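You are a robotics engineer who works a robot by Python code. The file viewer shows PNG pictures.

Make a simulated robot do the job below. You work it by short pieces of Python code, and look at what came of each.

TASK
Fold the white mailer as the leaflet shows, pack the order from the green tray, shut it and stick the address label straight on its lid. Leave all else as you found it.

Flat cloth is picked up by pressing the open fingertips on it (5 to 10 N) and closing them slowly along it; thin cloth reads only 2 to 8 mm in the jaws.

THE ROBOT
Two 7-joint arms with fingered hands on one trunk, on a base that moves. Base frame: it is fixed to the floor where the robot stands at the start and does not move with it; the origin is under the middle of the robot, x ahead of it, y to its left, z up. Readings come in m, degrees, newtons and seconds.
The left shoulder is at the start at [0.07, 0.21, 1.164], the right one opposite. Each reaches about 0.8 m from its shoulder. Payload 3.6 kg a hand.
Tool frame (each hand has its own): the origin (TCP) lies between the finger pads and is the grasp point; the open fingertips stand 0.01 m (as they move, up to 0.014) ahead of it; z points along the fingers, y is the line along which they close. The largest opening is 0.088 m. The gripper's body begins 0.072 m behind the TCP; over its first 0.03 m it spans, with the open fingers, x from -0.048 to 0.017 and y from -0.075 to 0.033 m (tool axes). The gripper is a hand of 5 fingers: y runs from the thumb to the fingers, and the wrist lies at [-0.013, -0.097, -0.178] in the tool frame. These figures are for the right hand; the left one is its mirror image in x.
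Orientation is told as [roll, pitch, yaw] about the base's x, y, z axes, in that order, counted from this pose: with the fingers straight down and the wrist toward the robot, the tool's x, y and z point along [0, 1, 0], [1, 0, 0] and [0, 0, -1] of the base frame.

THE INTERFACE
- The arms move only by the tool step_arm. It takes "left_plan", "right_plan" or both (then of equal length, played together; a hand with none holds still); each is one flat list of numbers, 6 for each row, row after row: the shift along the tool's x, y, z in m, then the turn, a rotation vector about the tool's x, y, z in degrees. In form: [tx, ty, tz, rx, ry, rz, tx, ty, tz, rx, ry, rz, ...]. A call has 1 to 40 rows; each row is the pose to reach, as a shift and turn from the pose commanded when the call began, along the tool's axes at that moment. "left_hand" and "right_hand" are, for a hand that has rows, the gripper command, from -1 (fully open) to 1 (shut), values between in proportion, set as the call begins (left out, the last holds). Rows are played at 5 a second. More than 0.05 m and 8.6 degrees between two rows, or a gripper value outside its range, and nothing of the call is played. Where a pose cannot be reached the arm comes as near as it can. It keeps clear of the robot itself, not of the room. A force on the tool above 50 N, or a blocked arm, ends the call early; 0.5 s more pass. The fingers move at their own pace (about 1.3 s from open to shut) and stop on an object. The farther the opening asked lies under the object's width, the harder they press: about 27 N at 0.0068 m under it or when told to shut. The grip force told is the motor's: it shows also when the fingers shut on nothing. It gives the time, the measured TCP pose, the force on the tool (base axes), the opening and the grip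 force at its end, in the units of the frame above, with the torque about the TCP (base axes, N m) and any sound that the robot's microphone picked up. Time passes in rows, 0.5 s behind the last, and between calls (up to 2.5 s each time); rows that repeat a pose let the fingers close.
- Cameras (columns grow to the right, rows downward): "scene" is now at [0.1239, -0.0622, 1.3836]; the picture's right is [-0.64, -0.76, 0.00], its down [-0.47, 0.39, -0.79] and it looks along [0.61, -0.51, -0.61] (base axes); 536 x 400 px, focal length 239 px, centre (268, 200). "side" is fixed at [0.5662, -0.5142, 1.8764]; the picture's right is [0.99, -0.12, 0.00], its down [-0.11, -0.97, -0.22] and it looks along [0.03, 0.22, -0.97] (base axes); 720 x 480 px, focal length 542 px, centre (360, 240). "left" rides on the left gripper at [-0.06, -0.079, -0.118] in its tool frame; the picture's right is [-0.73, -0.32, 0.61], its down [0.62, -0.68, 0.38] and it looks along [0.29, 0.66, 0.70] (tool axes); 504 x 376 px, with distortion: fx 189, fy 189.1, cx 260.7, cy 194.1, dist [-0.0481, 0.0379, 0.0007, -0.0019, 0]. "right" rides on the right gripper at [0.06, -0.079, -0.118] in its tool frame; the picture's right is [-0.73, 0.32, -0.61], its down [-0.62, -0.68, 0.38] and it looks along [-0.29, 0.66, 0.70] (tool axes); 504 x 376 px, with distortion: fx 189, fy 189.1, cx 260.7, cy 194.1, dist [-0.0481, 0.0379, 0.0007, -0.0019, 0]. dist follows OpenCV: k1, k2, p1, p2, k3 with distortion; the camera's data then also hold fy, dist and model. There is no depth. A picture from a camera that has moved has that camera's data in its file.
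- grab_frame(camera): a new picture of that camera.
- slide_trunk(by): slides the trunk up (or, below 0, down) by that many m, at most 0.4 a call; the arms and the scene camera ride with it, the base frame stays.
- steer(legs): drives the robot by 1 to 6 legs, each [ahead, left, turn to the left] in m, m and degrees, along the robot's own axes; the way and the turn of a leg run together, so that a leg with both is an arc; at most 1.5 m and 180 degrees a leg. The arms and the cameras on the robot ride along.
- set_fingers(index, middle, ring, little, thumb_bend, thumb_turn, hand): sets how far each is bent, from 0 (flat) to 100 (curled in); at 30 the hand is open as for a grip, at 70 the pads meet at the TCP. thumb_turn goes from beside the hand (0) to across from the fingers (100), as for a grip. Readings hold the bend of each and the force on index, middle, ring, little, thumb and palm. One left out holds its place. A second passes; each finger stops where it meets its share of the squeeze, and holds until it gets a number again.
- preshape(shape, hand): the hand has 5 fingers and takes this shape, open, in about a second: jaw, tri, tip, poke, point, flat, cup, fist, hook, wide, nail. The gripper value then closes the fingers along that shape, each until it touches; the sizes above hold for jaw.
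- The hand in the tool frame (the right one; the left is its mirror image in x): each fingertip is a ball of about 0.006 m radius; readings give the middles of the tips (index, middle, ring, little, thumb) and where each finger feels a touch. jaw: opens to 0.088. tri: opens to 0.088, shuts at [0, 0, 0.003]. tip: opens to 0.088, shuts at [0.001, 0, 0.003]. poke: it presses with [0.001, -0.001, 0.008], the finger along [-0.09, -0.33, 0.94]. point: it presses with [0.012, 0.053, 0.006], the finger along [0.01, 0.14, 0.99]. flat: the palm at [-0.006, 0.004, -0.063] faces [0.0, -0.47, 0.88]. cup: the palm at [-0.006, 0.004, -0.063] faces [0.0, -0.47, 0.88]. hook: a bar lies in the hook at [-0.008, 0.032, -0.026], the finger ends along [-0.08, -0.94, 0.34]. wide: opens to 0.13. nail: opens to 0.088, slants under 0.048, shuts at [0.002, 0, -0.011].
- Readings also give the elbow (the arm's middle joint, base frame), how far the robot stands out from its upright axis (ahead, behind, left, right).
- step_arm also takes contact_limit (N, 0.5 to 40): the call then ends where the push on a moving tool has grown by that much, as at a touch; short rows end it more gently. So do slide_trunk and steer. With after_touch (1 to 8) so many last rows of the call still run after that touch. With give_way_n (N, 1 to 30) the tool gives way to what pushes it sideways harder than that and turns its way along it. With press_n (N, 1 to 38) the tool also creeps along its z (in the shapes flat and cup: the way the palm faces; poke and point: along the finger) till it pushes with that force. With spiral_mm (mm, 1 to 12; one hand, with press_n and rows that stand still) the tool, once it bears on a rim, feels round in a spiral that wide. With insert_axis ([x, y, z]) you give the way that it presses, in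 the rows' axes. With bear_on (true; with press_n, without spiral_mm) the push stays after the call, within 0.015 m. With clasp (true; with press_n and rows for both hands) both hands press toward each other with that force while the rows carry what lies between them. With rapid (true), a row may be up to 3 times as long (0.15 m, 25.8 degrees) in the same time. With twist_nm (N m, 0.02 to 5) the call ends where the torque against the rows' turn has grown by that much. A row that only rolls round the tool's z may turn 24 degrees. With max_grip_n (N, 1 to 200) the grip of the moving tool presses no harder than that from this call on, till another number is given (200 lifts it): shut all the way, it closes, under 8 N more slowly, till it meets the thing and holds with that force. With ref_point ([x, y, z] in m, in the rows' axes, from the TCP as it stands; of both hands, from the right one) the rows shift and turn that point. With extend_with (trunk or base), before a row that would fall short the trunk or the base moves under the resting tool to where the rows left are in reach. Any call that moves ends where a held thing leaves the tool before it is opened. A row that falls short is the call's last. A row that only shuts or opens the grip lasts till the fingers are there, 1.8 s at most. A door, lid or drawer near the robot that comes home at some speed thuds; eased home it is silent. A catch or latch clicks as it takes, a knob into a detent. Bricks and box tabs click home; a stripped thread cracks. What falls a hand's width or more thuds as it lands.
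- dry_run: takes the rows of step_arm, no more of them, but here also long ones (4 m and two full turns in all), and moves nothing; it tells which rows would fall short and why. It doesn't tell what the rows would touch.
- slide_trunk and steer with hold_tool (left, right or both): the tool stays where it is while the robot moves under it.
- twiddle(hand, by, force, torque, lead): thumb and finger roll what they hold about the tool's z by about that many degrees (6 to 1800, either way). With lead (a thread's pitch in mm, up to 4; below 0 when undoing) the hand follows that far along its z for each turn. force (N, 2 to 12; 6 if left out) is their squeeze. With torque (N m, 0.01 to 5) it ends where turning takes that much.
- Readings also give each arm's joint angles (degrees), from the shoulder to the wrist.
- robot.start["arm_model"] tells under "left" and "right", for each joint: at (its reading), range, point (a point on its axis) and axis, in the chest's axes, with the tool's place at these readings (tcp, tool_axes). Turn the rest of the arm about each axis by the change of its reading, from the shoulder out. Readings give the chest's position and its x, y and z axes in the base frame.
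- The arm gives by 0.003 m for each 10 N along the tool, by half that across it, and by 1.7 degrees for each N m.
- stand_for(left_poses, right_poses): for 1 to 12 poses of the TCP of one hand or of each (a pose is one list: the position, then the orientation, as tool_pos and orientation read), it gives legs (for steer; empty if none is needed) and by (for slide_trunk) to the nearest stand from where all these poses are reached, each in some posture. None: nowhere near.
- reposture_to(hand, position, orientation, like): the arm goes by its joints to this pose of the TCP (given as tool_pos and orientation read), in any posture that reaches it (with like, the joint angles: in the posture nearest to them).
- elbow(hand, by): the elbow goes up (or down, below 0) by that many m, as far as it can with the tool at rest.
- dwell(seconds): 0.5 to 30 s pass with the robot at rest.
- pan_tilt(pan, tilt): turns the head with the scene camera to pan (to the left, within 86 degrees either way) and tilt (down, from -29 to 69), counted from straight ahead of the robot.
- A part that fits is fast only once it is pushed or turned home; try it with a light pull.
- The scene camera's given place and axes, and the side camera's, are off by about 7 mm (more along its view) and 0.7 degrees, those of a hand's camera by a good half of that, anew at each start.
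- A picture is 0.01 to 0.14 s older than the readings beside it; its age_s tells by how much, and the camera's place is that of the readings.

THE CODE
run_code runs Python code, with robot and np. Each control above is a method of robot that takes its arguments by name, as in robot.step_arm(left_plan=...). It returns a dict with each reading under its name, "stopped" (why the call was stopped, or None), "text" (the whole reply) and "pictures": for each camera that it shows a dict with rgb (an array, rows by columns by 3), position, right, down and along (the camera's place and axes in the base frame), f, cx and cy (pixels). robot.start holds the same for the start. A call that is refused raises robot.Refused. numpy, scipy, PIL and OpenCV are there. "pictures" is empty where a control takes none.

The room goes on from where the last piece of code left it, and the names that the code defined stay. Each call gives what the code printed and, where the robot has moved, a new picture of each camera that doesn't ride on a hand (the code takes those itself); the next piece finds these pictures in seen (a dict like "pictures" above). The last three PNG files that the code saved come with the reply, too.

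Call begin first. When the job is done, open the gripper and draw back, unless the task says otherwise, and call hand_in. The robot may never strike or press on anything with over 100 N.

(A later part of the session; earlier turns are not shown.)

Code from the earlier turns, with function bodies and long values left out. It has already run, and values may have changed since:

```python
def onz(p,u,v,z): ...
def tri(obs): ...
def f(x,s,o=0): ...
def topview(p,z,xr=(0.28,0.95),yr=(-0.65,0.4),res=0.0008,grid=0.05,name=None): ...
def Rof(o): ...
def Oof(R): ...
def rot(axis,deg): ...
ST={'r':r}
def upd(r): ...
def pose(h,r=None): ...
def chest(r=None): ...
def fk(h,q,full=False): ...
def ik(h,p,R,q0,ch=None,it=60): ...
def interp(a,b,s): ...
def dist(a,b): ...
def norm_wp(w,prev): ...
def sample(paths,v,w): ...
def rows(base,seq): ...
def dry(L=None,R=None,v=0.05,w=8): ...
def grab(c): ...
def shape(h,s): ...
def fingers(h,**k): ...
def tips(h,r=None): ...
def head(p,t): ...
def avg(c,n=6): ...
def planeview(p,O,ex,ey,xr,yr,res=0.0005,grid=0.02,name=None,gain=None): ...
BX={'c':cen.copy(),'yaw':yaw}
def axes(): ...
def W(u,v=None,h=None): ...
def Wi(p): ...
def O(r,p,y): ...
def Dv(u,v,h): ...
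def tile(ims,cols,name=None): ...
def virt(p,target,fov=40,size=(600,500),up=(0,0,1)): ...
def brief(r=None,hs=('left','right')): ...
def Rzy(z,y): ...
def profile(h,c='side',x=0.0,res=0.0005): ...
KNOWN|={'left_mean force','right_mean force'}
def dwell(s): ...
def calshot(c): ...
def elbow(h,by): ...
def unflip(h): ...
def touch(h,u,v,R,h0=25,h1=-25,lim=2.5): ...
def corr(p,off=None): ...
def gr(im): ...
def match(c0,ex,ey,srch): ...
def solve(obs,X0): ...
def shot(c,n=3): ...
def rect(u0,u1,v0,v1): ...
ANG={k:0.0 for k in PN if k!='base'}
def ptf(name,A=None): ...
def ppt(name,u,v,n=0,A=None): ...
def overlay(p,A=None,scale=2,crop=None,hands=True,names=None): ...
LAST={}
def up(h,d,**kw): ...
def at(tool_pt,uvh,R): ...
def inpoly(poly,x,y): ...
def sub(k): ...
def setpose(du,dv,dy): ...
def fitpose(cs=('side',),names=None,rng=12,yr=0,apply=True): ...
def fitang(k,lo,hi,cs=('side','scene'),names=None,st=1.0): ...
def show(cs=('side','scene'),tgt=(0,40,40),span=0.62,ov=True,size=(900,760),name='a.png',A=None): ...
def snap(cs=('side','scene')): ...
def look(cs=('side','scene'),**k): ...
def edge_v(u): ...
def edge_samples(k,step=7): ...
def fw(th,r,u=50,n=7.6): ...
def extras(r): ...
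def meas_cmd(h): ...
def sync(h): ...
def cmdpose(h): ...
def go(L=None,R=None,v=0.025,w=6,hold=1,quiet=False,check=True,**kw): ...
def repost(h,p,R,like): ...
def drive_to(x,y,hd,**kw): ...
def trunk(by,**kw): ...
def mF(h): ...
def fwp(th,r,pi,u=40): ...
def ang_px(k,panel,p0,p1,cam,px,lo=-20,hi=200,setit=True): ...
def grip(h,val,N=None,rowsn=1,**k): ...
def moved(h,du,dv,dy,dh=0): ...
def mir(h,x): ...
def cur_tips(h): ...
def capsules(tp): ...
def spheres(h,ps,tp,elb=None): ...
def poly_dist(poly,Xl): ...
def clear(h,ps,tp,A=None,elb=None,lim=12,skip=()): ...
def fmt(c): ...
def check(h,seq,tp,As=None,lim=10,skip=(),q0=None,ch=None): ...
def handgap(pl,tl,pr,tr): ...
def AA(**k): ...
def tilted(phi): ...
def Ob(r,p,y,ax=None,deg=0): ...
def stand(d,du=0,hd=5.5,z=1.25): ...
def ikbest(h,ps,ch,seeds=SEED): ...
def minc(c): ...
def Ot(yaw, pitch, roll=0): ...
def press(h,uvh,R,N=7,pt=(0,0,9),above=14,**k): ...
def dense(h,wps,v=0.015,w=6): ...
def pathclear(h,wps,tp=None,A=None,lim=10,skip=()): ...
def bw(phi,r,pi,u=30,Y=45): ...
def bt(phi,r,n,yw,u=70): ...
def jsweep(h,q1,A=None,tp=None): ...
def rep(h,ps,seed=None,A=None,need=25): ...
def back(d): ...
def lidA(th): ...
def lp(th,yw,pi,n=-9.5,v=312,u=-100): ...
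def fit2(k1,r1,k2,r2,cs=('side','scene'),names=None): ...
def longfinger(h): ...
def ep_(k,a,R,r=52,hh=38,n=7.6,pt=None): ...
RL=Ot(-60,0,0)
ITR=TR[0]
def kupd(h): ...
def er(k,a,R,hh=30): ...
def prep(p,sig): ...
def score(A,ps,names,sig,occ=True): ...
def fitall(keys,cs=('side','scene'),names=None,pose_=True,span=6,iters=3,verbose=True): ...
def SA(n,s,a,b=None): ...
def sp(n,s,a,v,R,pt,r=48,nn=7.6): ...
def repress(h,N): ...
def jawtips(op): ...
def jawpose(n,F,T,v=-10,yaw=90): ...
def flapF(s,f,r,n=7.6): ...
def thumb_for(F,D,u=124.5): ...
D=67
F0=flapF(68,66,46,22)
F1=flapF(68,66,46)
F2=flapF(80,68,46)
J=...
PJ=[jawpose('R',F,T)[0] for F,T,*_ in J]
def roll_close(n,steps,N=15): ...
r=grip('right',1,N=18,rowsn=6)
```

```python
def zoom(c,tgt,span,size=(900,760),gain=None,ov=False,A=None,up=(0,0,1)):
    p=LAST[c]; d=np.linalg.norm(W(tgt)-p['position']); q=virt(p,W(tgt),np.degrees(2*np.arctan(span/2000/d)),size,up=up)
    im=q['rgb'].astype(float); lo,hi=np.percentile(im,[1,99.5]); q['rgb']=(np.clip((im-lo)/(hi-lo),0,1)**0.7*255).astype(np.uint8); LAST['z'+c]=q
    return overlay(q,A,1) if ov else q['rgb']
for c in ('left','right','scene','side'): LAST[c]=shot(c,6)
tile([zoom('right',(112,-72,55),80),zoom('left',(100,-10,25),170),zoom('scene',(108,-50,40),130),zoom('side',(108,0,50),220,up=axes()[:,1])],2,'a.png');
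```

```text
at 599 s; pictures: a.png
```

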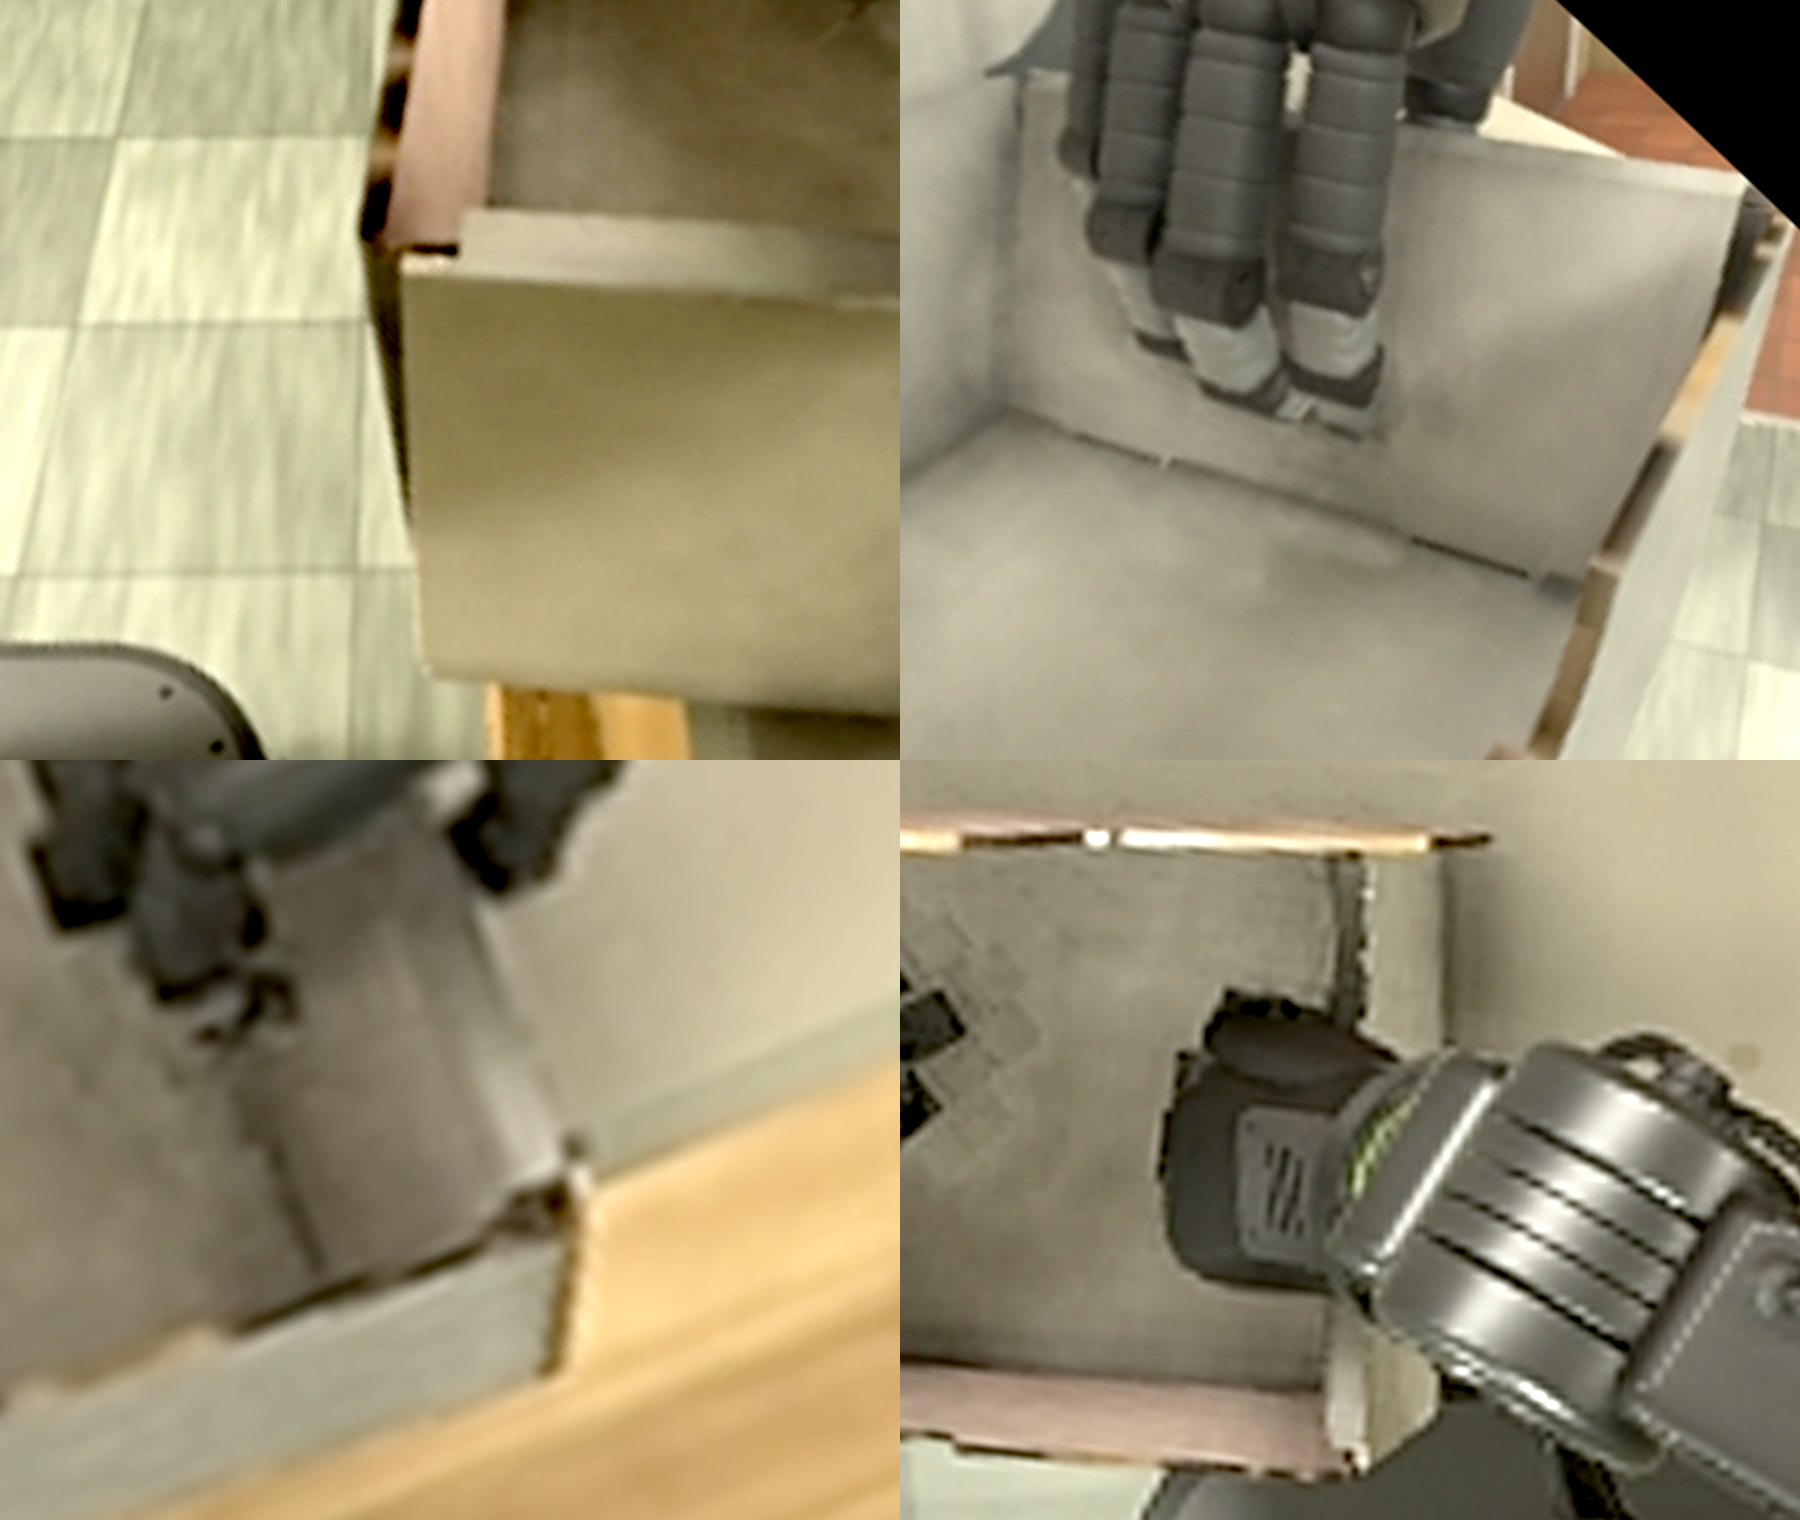

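```python
def rock(n,deg,du=0,dh=0,**k):
    h='right' if n=='R' else 'left'; sg=1 if n=='R' else -1
    p,R=cmdpose(h); T=p+R@np.array(ST['r'][h+'_fingertips'][4]); Rr=rot(R[:,0],deg+1e-9)
    if (Rr@R[:,1])[2]*deg<R[:,1][2]*deg: Rr=Rr.T
    r=go(**{n:(T+Rr@(p-T)+Dv(sg*du,0,dh),Rr@R)},v=0.002,w=2,hold=4,quiet=True,check=False,**k)
    print('w %.1f'%(r[h+'_gripper_width']*1000),r[h+'_grasp_force'],r[h+'_finger forces'],mF(h),Wi(tips(h))[[1,4]].round(1).tolist(),mF('left' if n=='R' else 'right'))
for i in range(4):
    rock('R',3)
    if ST['r']['right_gripper_width']<0.012: break
snap(('left','right')); tile([zoom('right',(112,-72,55),80),zoom('left',(100,-10,25),170)],2,'a.png');
```

```text
w 20.6 17.8 [11.4, 6.9, 2.9, 1.6, 12.3, 0.1] [-10.08   1.33   4.  ] [[92.0, 0.9, 27.5], [122.3, -8.7, 27.6]] [ 3.94 -1.02 12.25]
w 20.6 17.9 [10.1, 6.6, 2.8, 2.6, 13.2, 0.0] [-8.54 -0.31  4.46] [[92.2, 1.1, 28.1], [122.6, -8.3, 27.3]] [ 2.76 -1.16 12.62]
w 19.7 18.0 [8.2, 5.1, 2.0, 2.1, 12.2, 0.1] [-5.89 -0.19  1.79] [[94.3, 1.4, 30.2], [123.4, -7.6, 28.4]] [ 2.38 -0.61 11.87]
w 18.3 18.1 [9.1, 5.1, 1.4, 2.3, 12.6, 0.0] [-6.3  -0.27  1.31] [[95.0, -1.8, 29.8], [121.4, -10.9, 26.0]] [ 2.75 -1.15 11.82]
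at 604 s; pictures: scene, side, a.png
```

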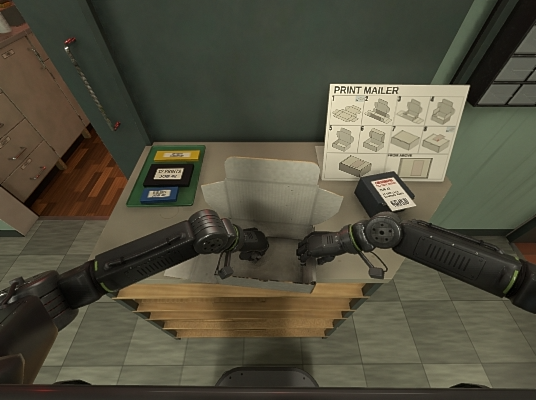

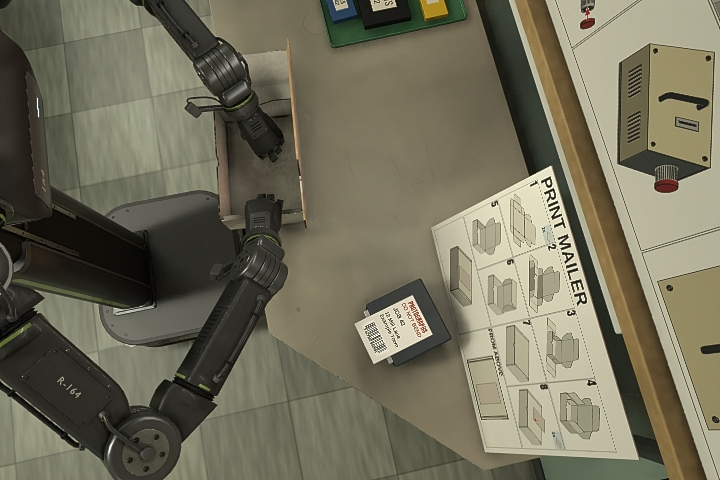

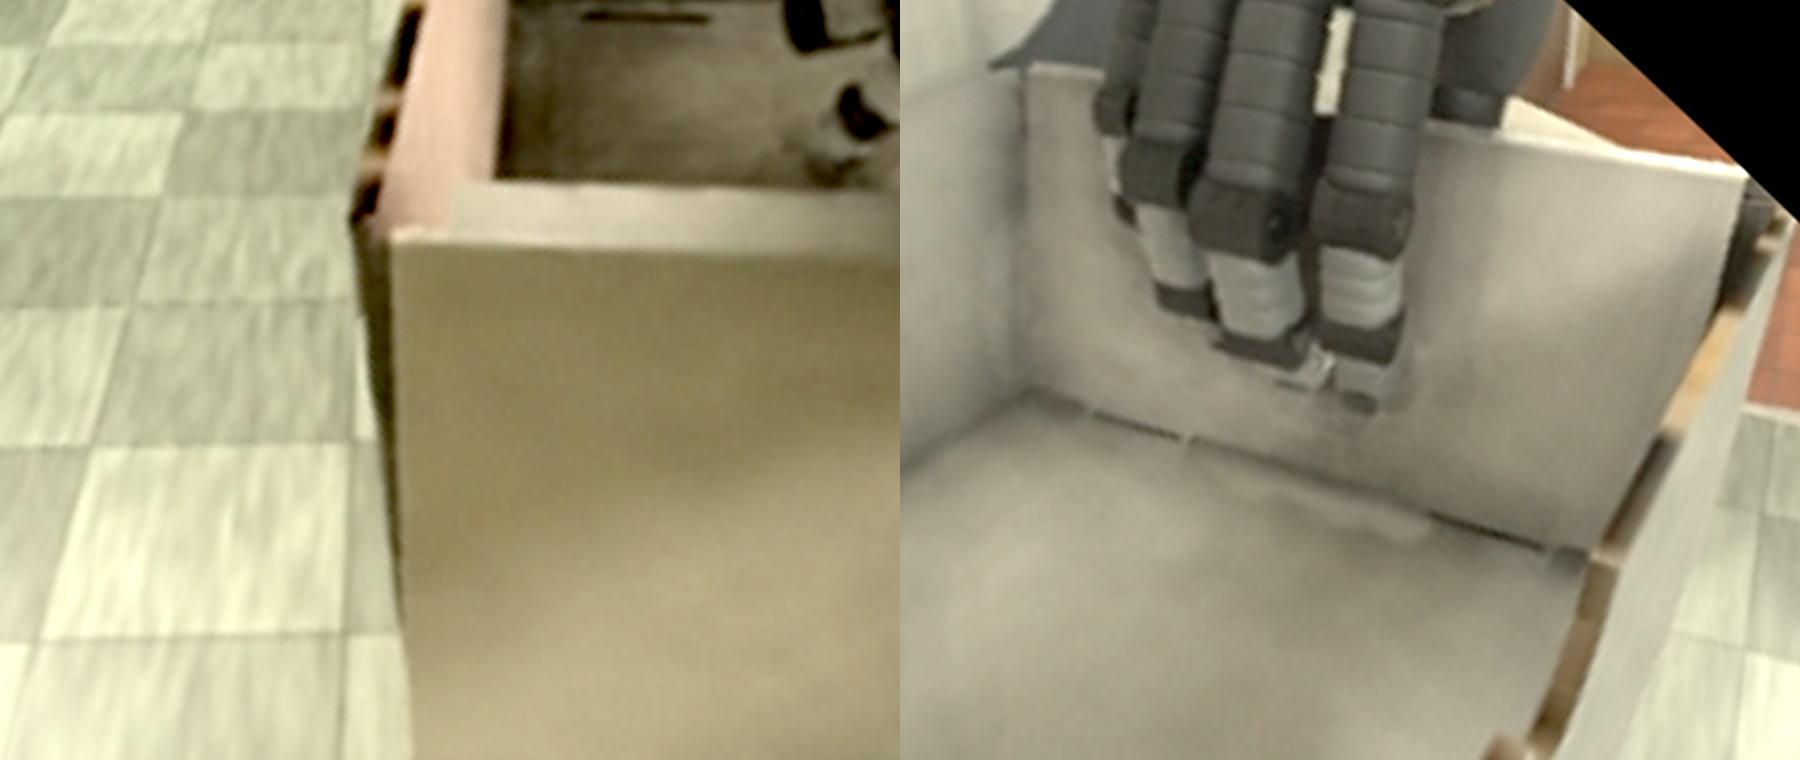

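```python
for i in range(4):
    rock('R',2.5,dh=0.7,max_grip_n=22)
    if ST['r']['right_gripper_width']<0.012: break
snap(('left','right')); tile([zoom('right',(112,-72,55),80),zoom('left',(100,-10,25),170)],2,'a.png');
```

```text
w 13.5 21.7 [9.8, 5.5, 1.0, 2.5, 16.8, 0.0] [-3.1   0.84  0.92] [[98.7, -2.7, 31.1], [120.5, -12.3, 26.7]] [ 2.58 -0.41 11.18]
w 9.8 22.4 [8.9, 4.7, 0.9, 3.0, 17.1, 0.0] [-0.78 -0.25  0.04] [[104.3, -2.3, 31.3], [120.8, -10.2, 27.1]] [ 1.64 -0.09 10.66]
at 608 s; pictures: scene, side, a.png
```

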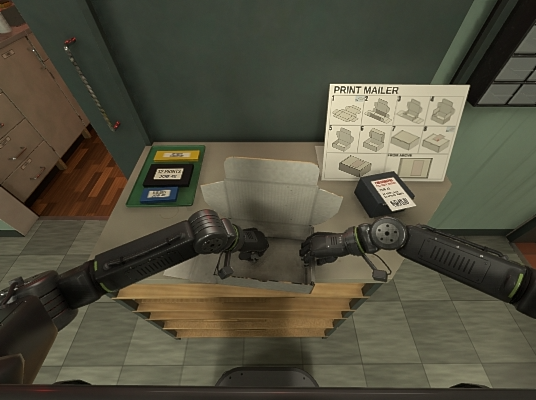

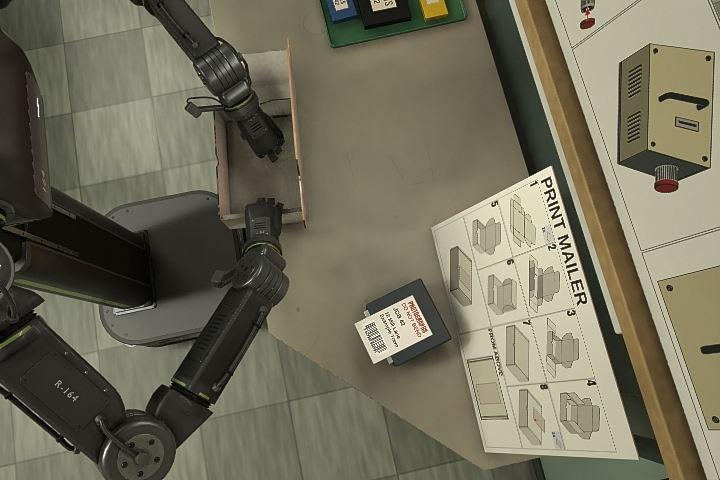

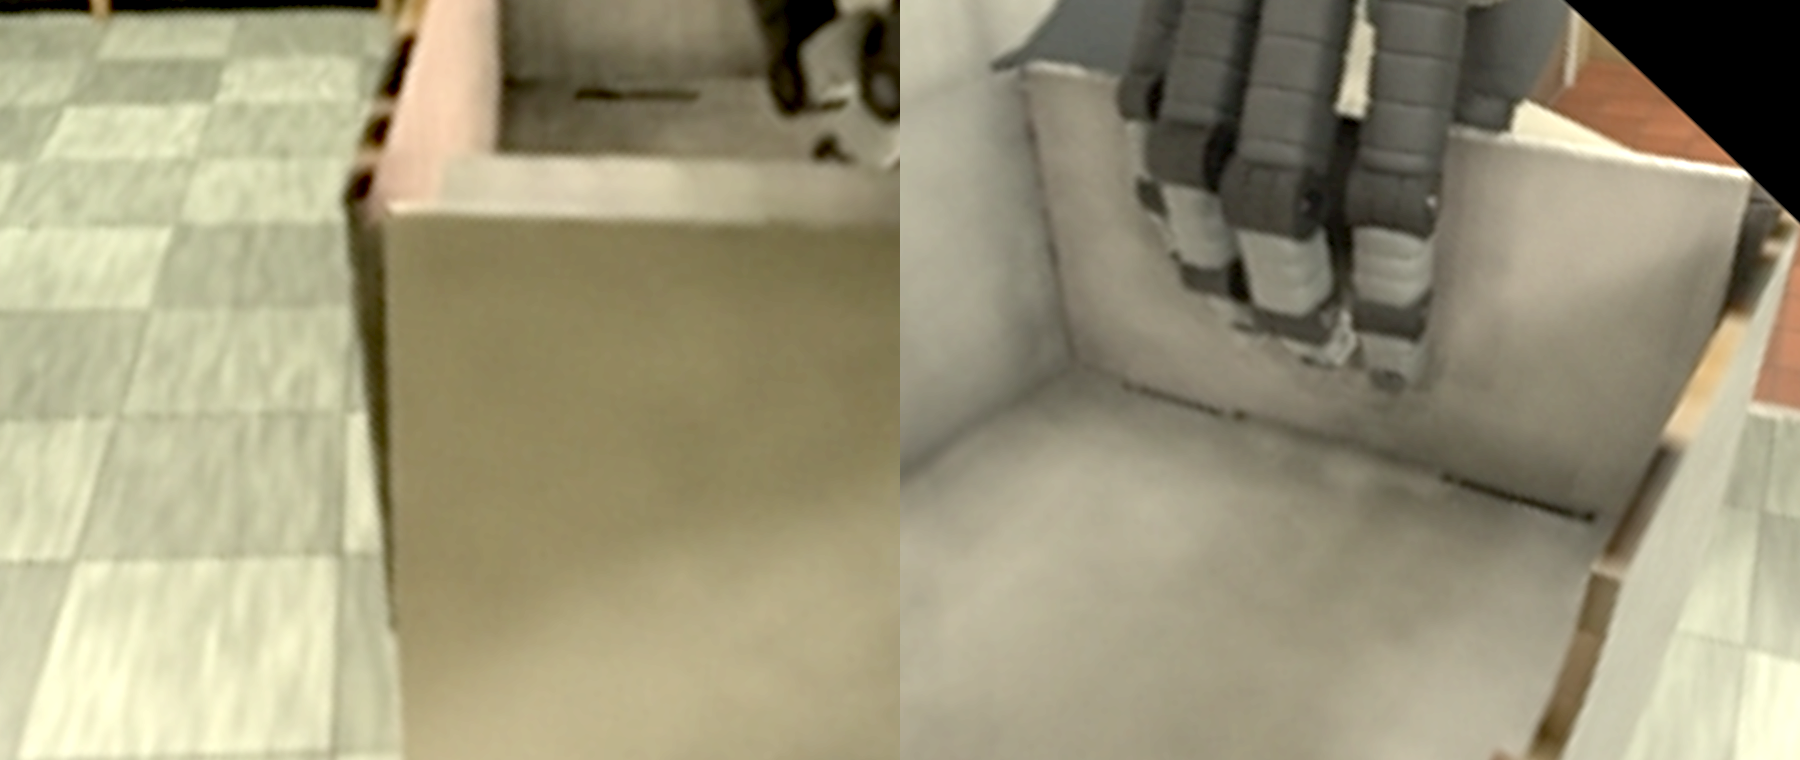

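```python
for i in range(5):
    rock('R',-3.4,dh=-0.3)
print([k for k in ST['r'] if k not in KNOWN])
snap(('left','right')); tile([zoom('right',(112,-72,55),80),zoom('left',(100,-10,25),170)],2,'a.png');
```

```text
w 8.4 21.7 [9.6, 5.2, 0.7, 3.3, 16.6, 0.0] [-2.03 -1.17  0.01] [[104.7, -0.4, 31.1], [121.3, -10.4, 28.2]] [ 0.87 -1.04 12.54]
w 8.1 22.6 [10.3, 4.6, 0.4, 3.3, 17.7, 0.1] [-0.55 -1.95  0.32] [[104.2, -0.8, 29.3], [120.9, -10.4, 26.9]] [-0.24 -0.36 12.42]
w 7.2 21.7 [11.3, 4.9, 0.5, 3.4, 18.0, 0.0] [-1.28 -1.91  1.16] [[104.3, -1.9, 27.8], [121.0, -10.3, 27.1]] [ 0.98  0.74 12.36]
w 7.1 22.1 [11.9, 5.4, 0.6, 2.6, 17.8, 0.0] [-1.42 -2.57  2.8 ] [[104.3, -1.8, 27.1], [120.9, -10.2, 27.4]] [ 0.73  0.21 11.99]
w 6.4 22.3 [11.3, 5.1, 0.8, 3.6, 17.8, 0.0] [-2.05 -2.51  3.  ] [[103.8, -1.1, 27.8], [120.4, -11.2, 28.6]] [ 1.19  0.71 12.3 ]
['left_touch', 'right_touch', "right joints allow a turn about the tool's z of"]
at 615 s; pictures: scene, side, a.png
```

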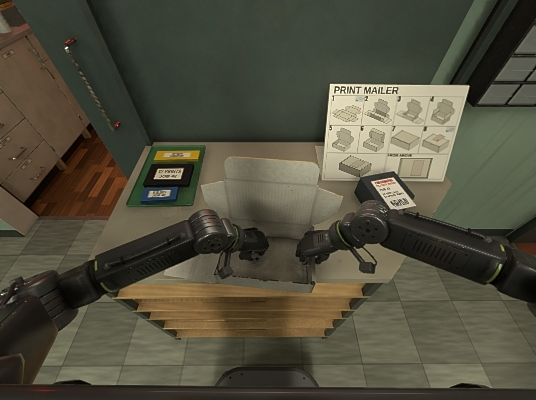

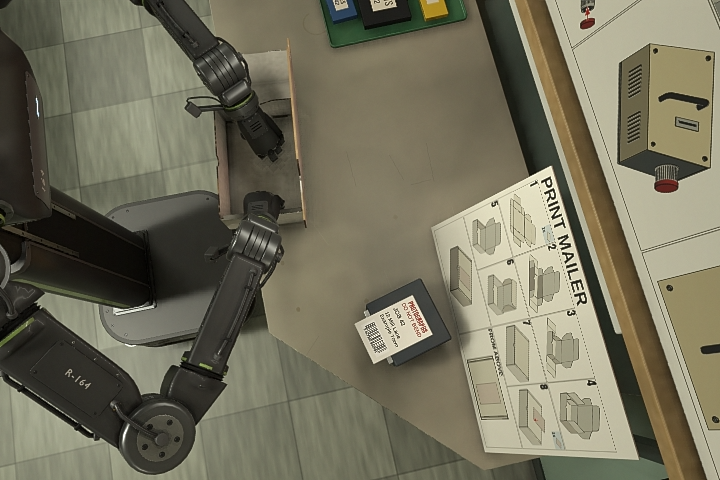

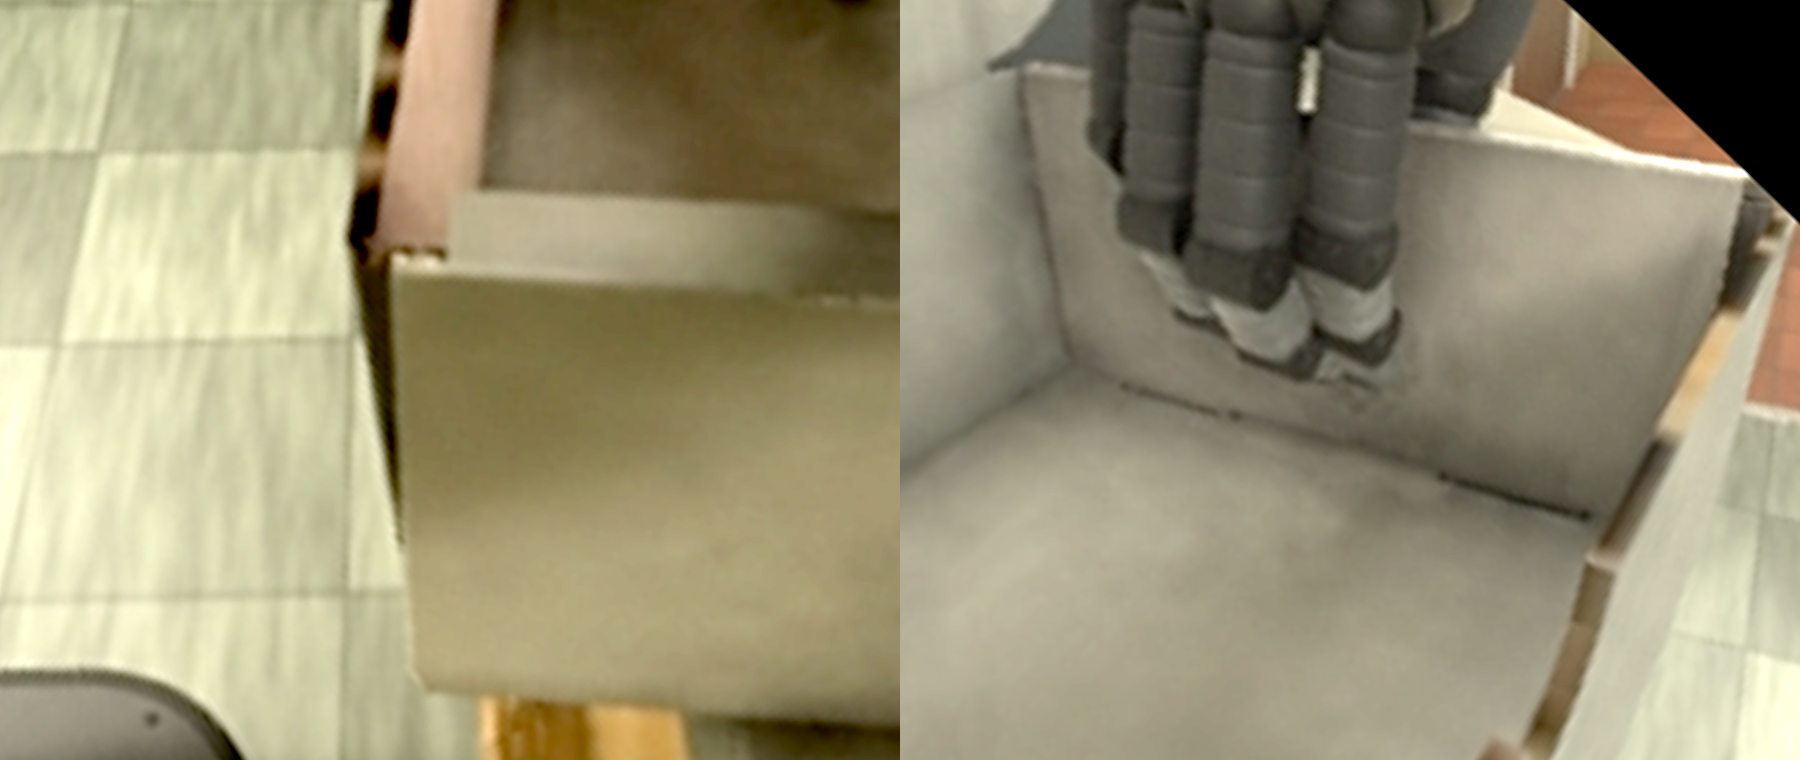

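```python
LOG=[]
def upd(r):
    if 'left_tool_pos' in r: ST['r']=r; LOG.append(r['text'])
    return r
grip('right',0.3,rowsn=5); sync('right'); dwell(1)
up('right',70,quiet=True)
snap(('side','scene','right','left')); ANG.update(sideR=90,rimR=90,inR=90,back=88,front=87)
fitall(['back','front','lid'],cs=('side','scene'),span=3,iters=2)
tile([zoom('right',(112,-30,45),170),zoom('left',(100,-10,25),170),zoom('scene',(60,-20,40),260,ov=True),zoom('side',(60,0,50),300,up=axes()[:,1],ov=True)],2,'a.png');
```

```text
! heard: click, click
 R uvh[112.3 -10.2  30.8] o[-0.1  0.8 90. ] F[ 0.6 -0.5 -0.9] w31.6 g0.0 ff[0.0, 0.0, 0.0, 0.0, 0.0, 0.0] q[46, 52, -73, 115, 77, -52, -33]
fit {'back': 85.8, 'front': 87.4, 'lid': 0.4, '_u': -0.8, '_v': -0.8, '_y': -0.3} 214
at 621 s; pictures: scene, side, a.png
```

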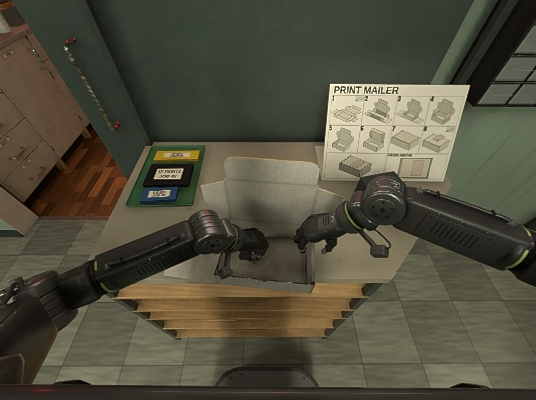

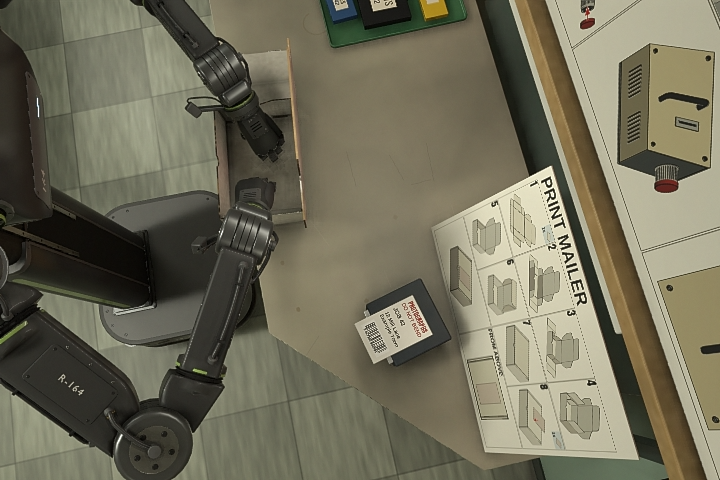

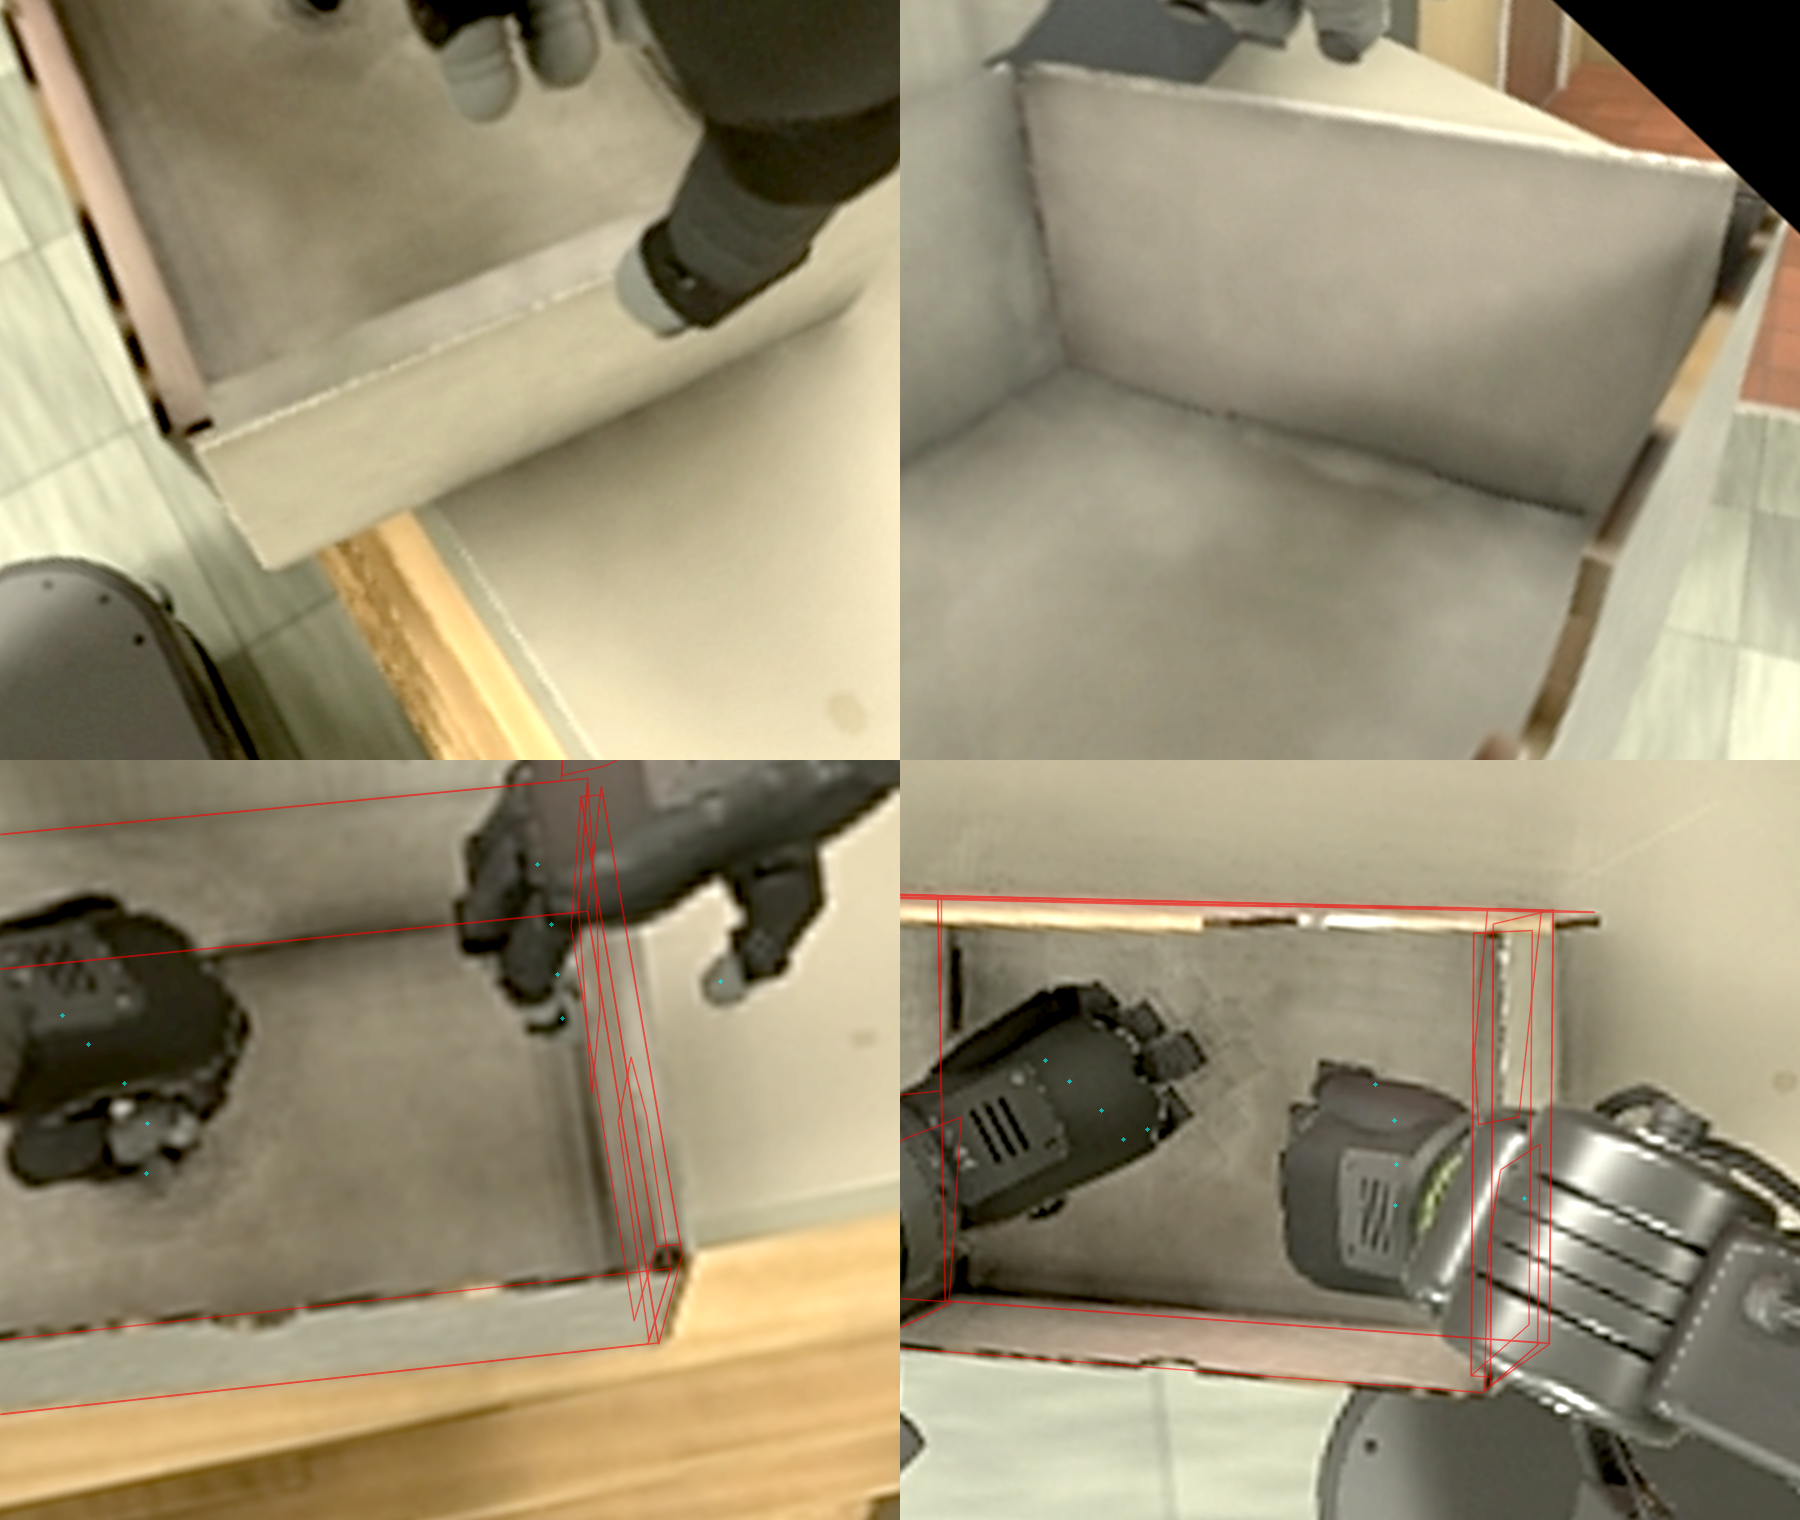

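```python
up('left',10,v=0.003,quiet=True); sync('left')
pre=[at((0,0,9),(-30,0,120),RL),at((0,0,9),(-200,-10,140),RL),(W(-300,-20,140),Ot(-60,-5,0))]
assert pathclear('left',pre,skip=('base','table'))>5
go(L=pre)
go(R=(W(112.5,-8,45),Ot(90,0,0)),v=0.015)
grip('right',1,N=10,rowsn=8)
go(R=moved('right',0,-2,9.5),v=0.005,w=2,hold=2); setpose(0,-2,9.5)
grip('right',0.3,rowsn=4,quiet=True); sync('right'); up('right',65,quiet=True)
snap(); fitall(['back'],span=8); show(tgt=(-30,0,40),span=0.55); print(BX['yaw'],edge_v(-240),edge_v(0),edge_v(115))
```

```text
path left 
 L uvh[-300.2  -18.6  138.2] o[ -0.3  -5.2 -59.9] F[ 0.7  1.2 -0.1] w0.0 g0.1 ff[0.0, 0.1, 0.0, 0.0, 0.1, 0.0] q[33, 86, -47, 113, 115, -48, -54]
 R uvh[113.   -6.9  45.1] o[ 0.3  0.  89.7] F[-0.3 -0.1  0. ] w31.6 g0.1 ff[0.0, 0.0, 0.0, 0.1, 0.1, 0.0] q[46, 53, -71, 116, 79, -53, -32]
 R uvh[113.2  -6.9  45.6] o[ 0.4 -0.1 89.8] F[0.  0.2 0. ] w3.6 g10.5 ff[4.8, 2.8, 2.0, 0.2, 9.6, 0.1] q[46, 53, -71, 116, 79, -53, -33]
 R uvh[112.7   8.4  43.8] o[ 0.2  0.  99.3] F[-0.9  0.4  3.3] w3.4 g10.7 ff[6.6, 3.0, 0.7, 0.0, 10.0, 0.1] q[48, 50, -71, 109, 88, -58, -48]
fit {'back': 83.3, '_u': -3.5, '_v': 4.0, '_y': -2.4} 131
7.460352418528542 -45.00776505501527 -50.96928560532208 -53.825847535677426
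at 638 s; pictures: scene, side, a.png
```

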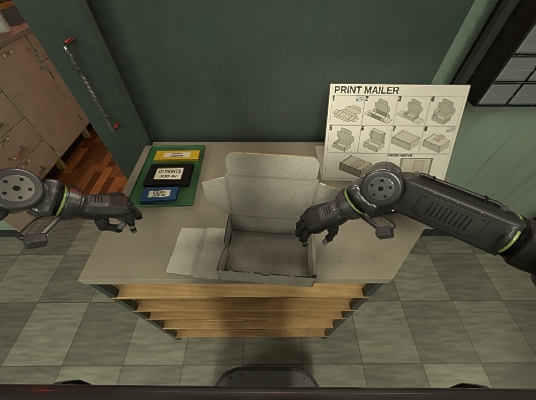

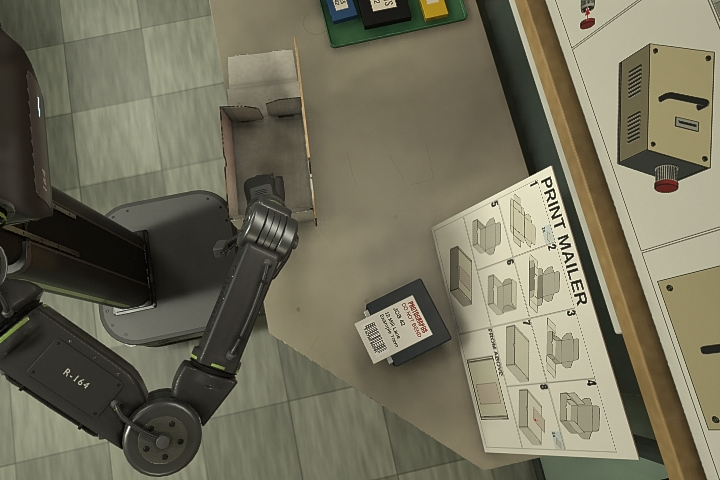

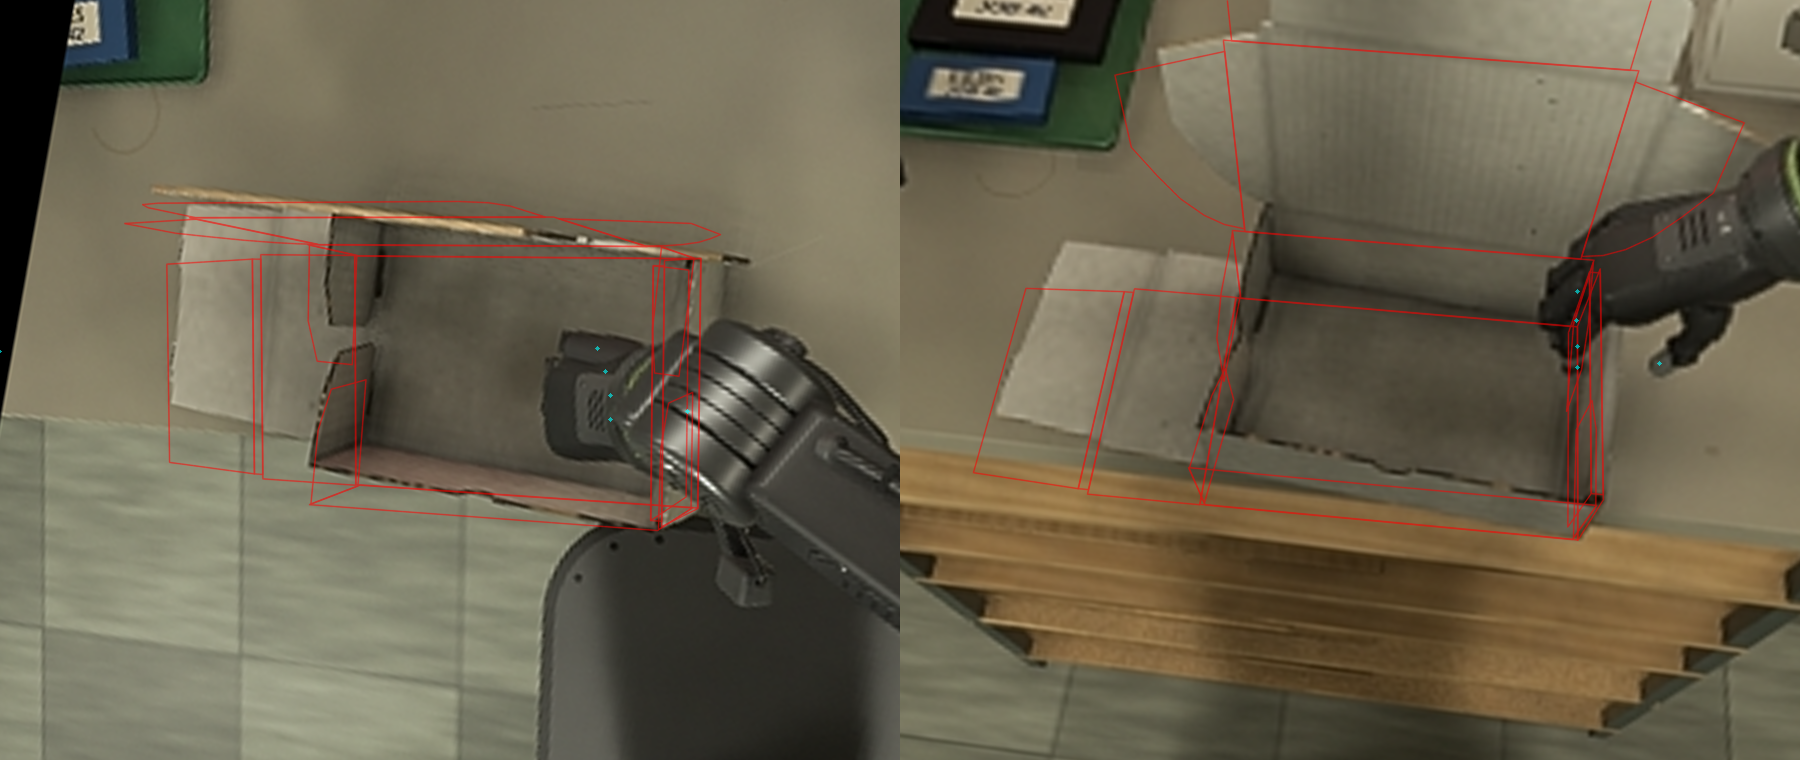

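```python
ANG['back']=87
setpose(12,12,-6)
fitall([],span=10,iters=3); fitall(['back','front','efL','ebL'],span=4); print(BX['yaw'],edge_v(-240),edge_v(0),edge_v(115))
TL=longfinger('left'); IT=mir('left',TL[0])
R=Ot(-80,12,0)
pre=[at(IT,(-150,-35,120),R),at(IT,(-65,-40,95),R),at(IT,(-60,-40,35),R)]
pathclear('left',pre); print(handgap(pre[-1],TL,pose('right'),cur_tips('right'))); dry(L=pre+[at(IT,(-60,-100,35),R)])
show(tgt=(-30,0,40),span=0.55)
```

```text
fit {'_u': -4.4, '_v': -1.2, '_y': -0.2} 262
fit {'back': 86.0, 'front': 86.7, 'efL': 97.2, 'ebL': 89.2, '_u': -0.2, '_v': 1.8, '_y': 0.0} 280
1.210352418528542 -84.61162954756945 -64.34401104332859 -54.632443843379846
[[10.0, 81.0, -20.0], [-8.0, -7.0, -48.0], [-21.0, -8.0, -53.0], [-31.0, -8.0, -56.0], [15.0, 26.0, -22.0]] [0.0, 100.0, 100.0, 100.0, 98.0, 88.0]
 path left thumb-efL:-7 middle-efL:1 index-efL:7 palm-efL:8 ring-efL:10
(149, 'index', 'middle')
dry: every row is in reach
left fingertips at the last pose, as now bent (base frame): [[0.329, -0.059, 0.884], [0.331, 0.022, 0.929], [0.343, 0.025, 0.935], [0.353, 0.027, 0.938], [0.313, -0.008, 0.897]]
at 643 s; pictures: scene, side, a.png
```

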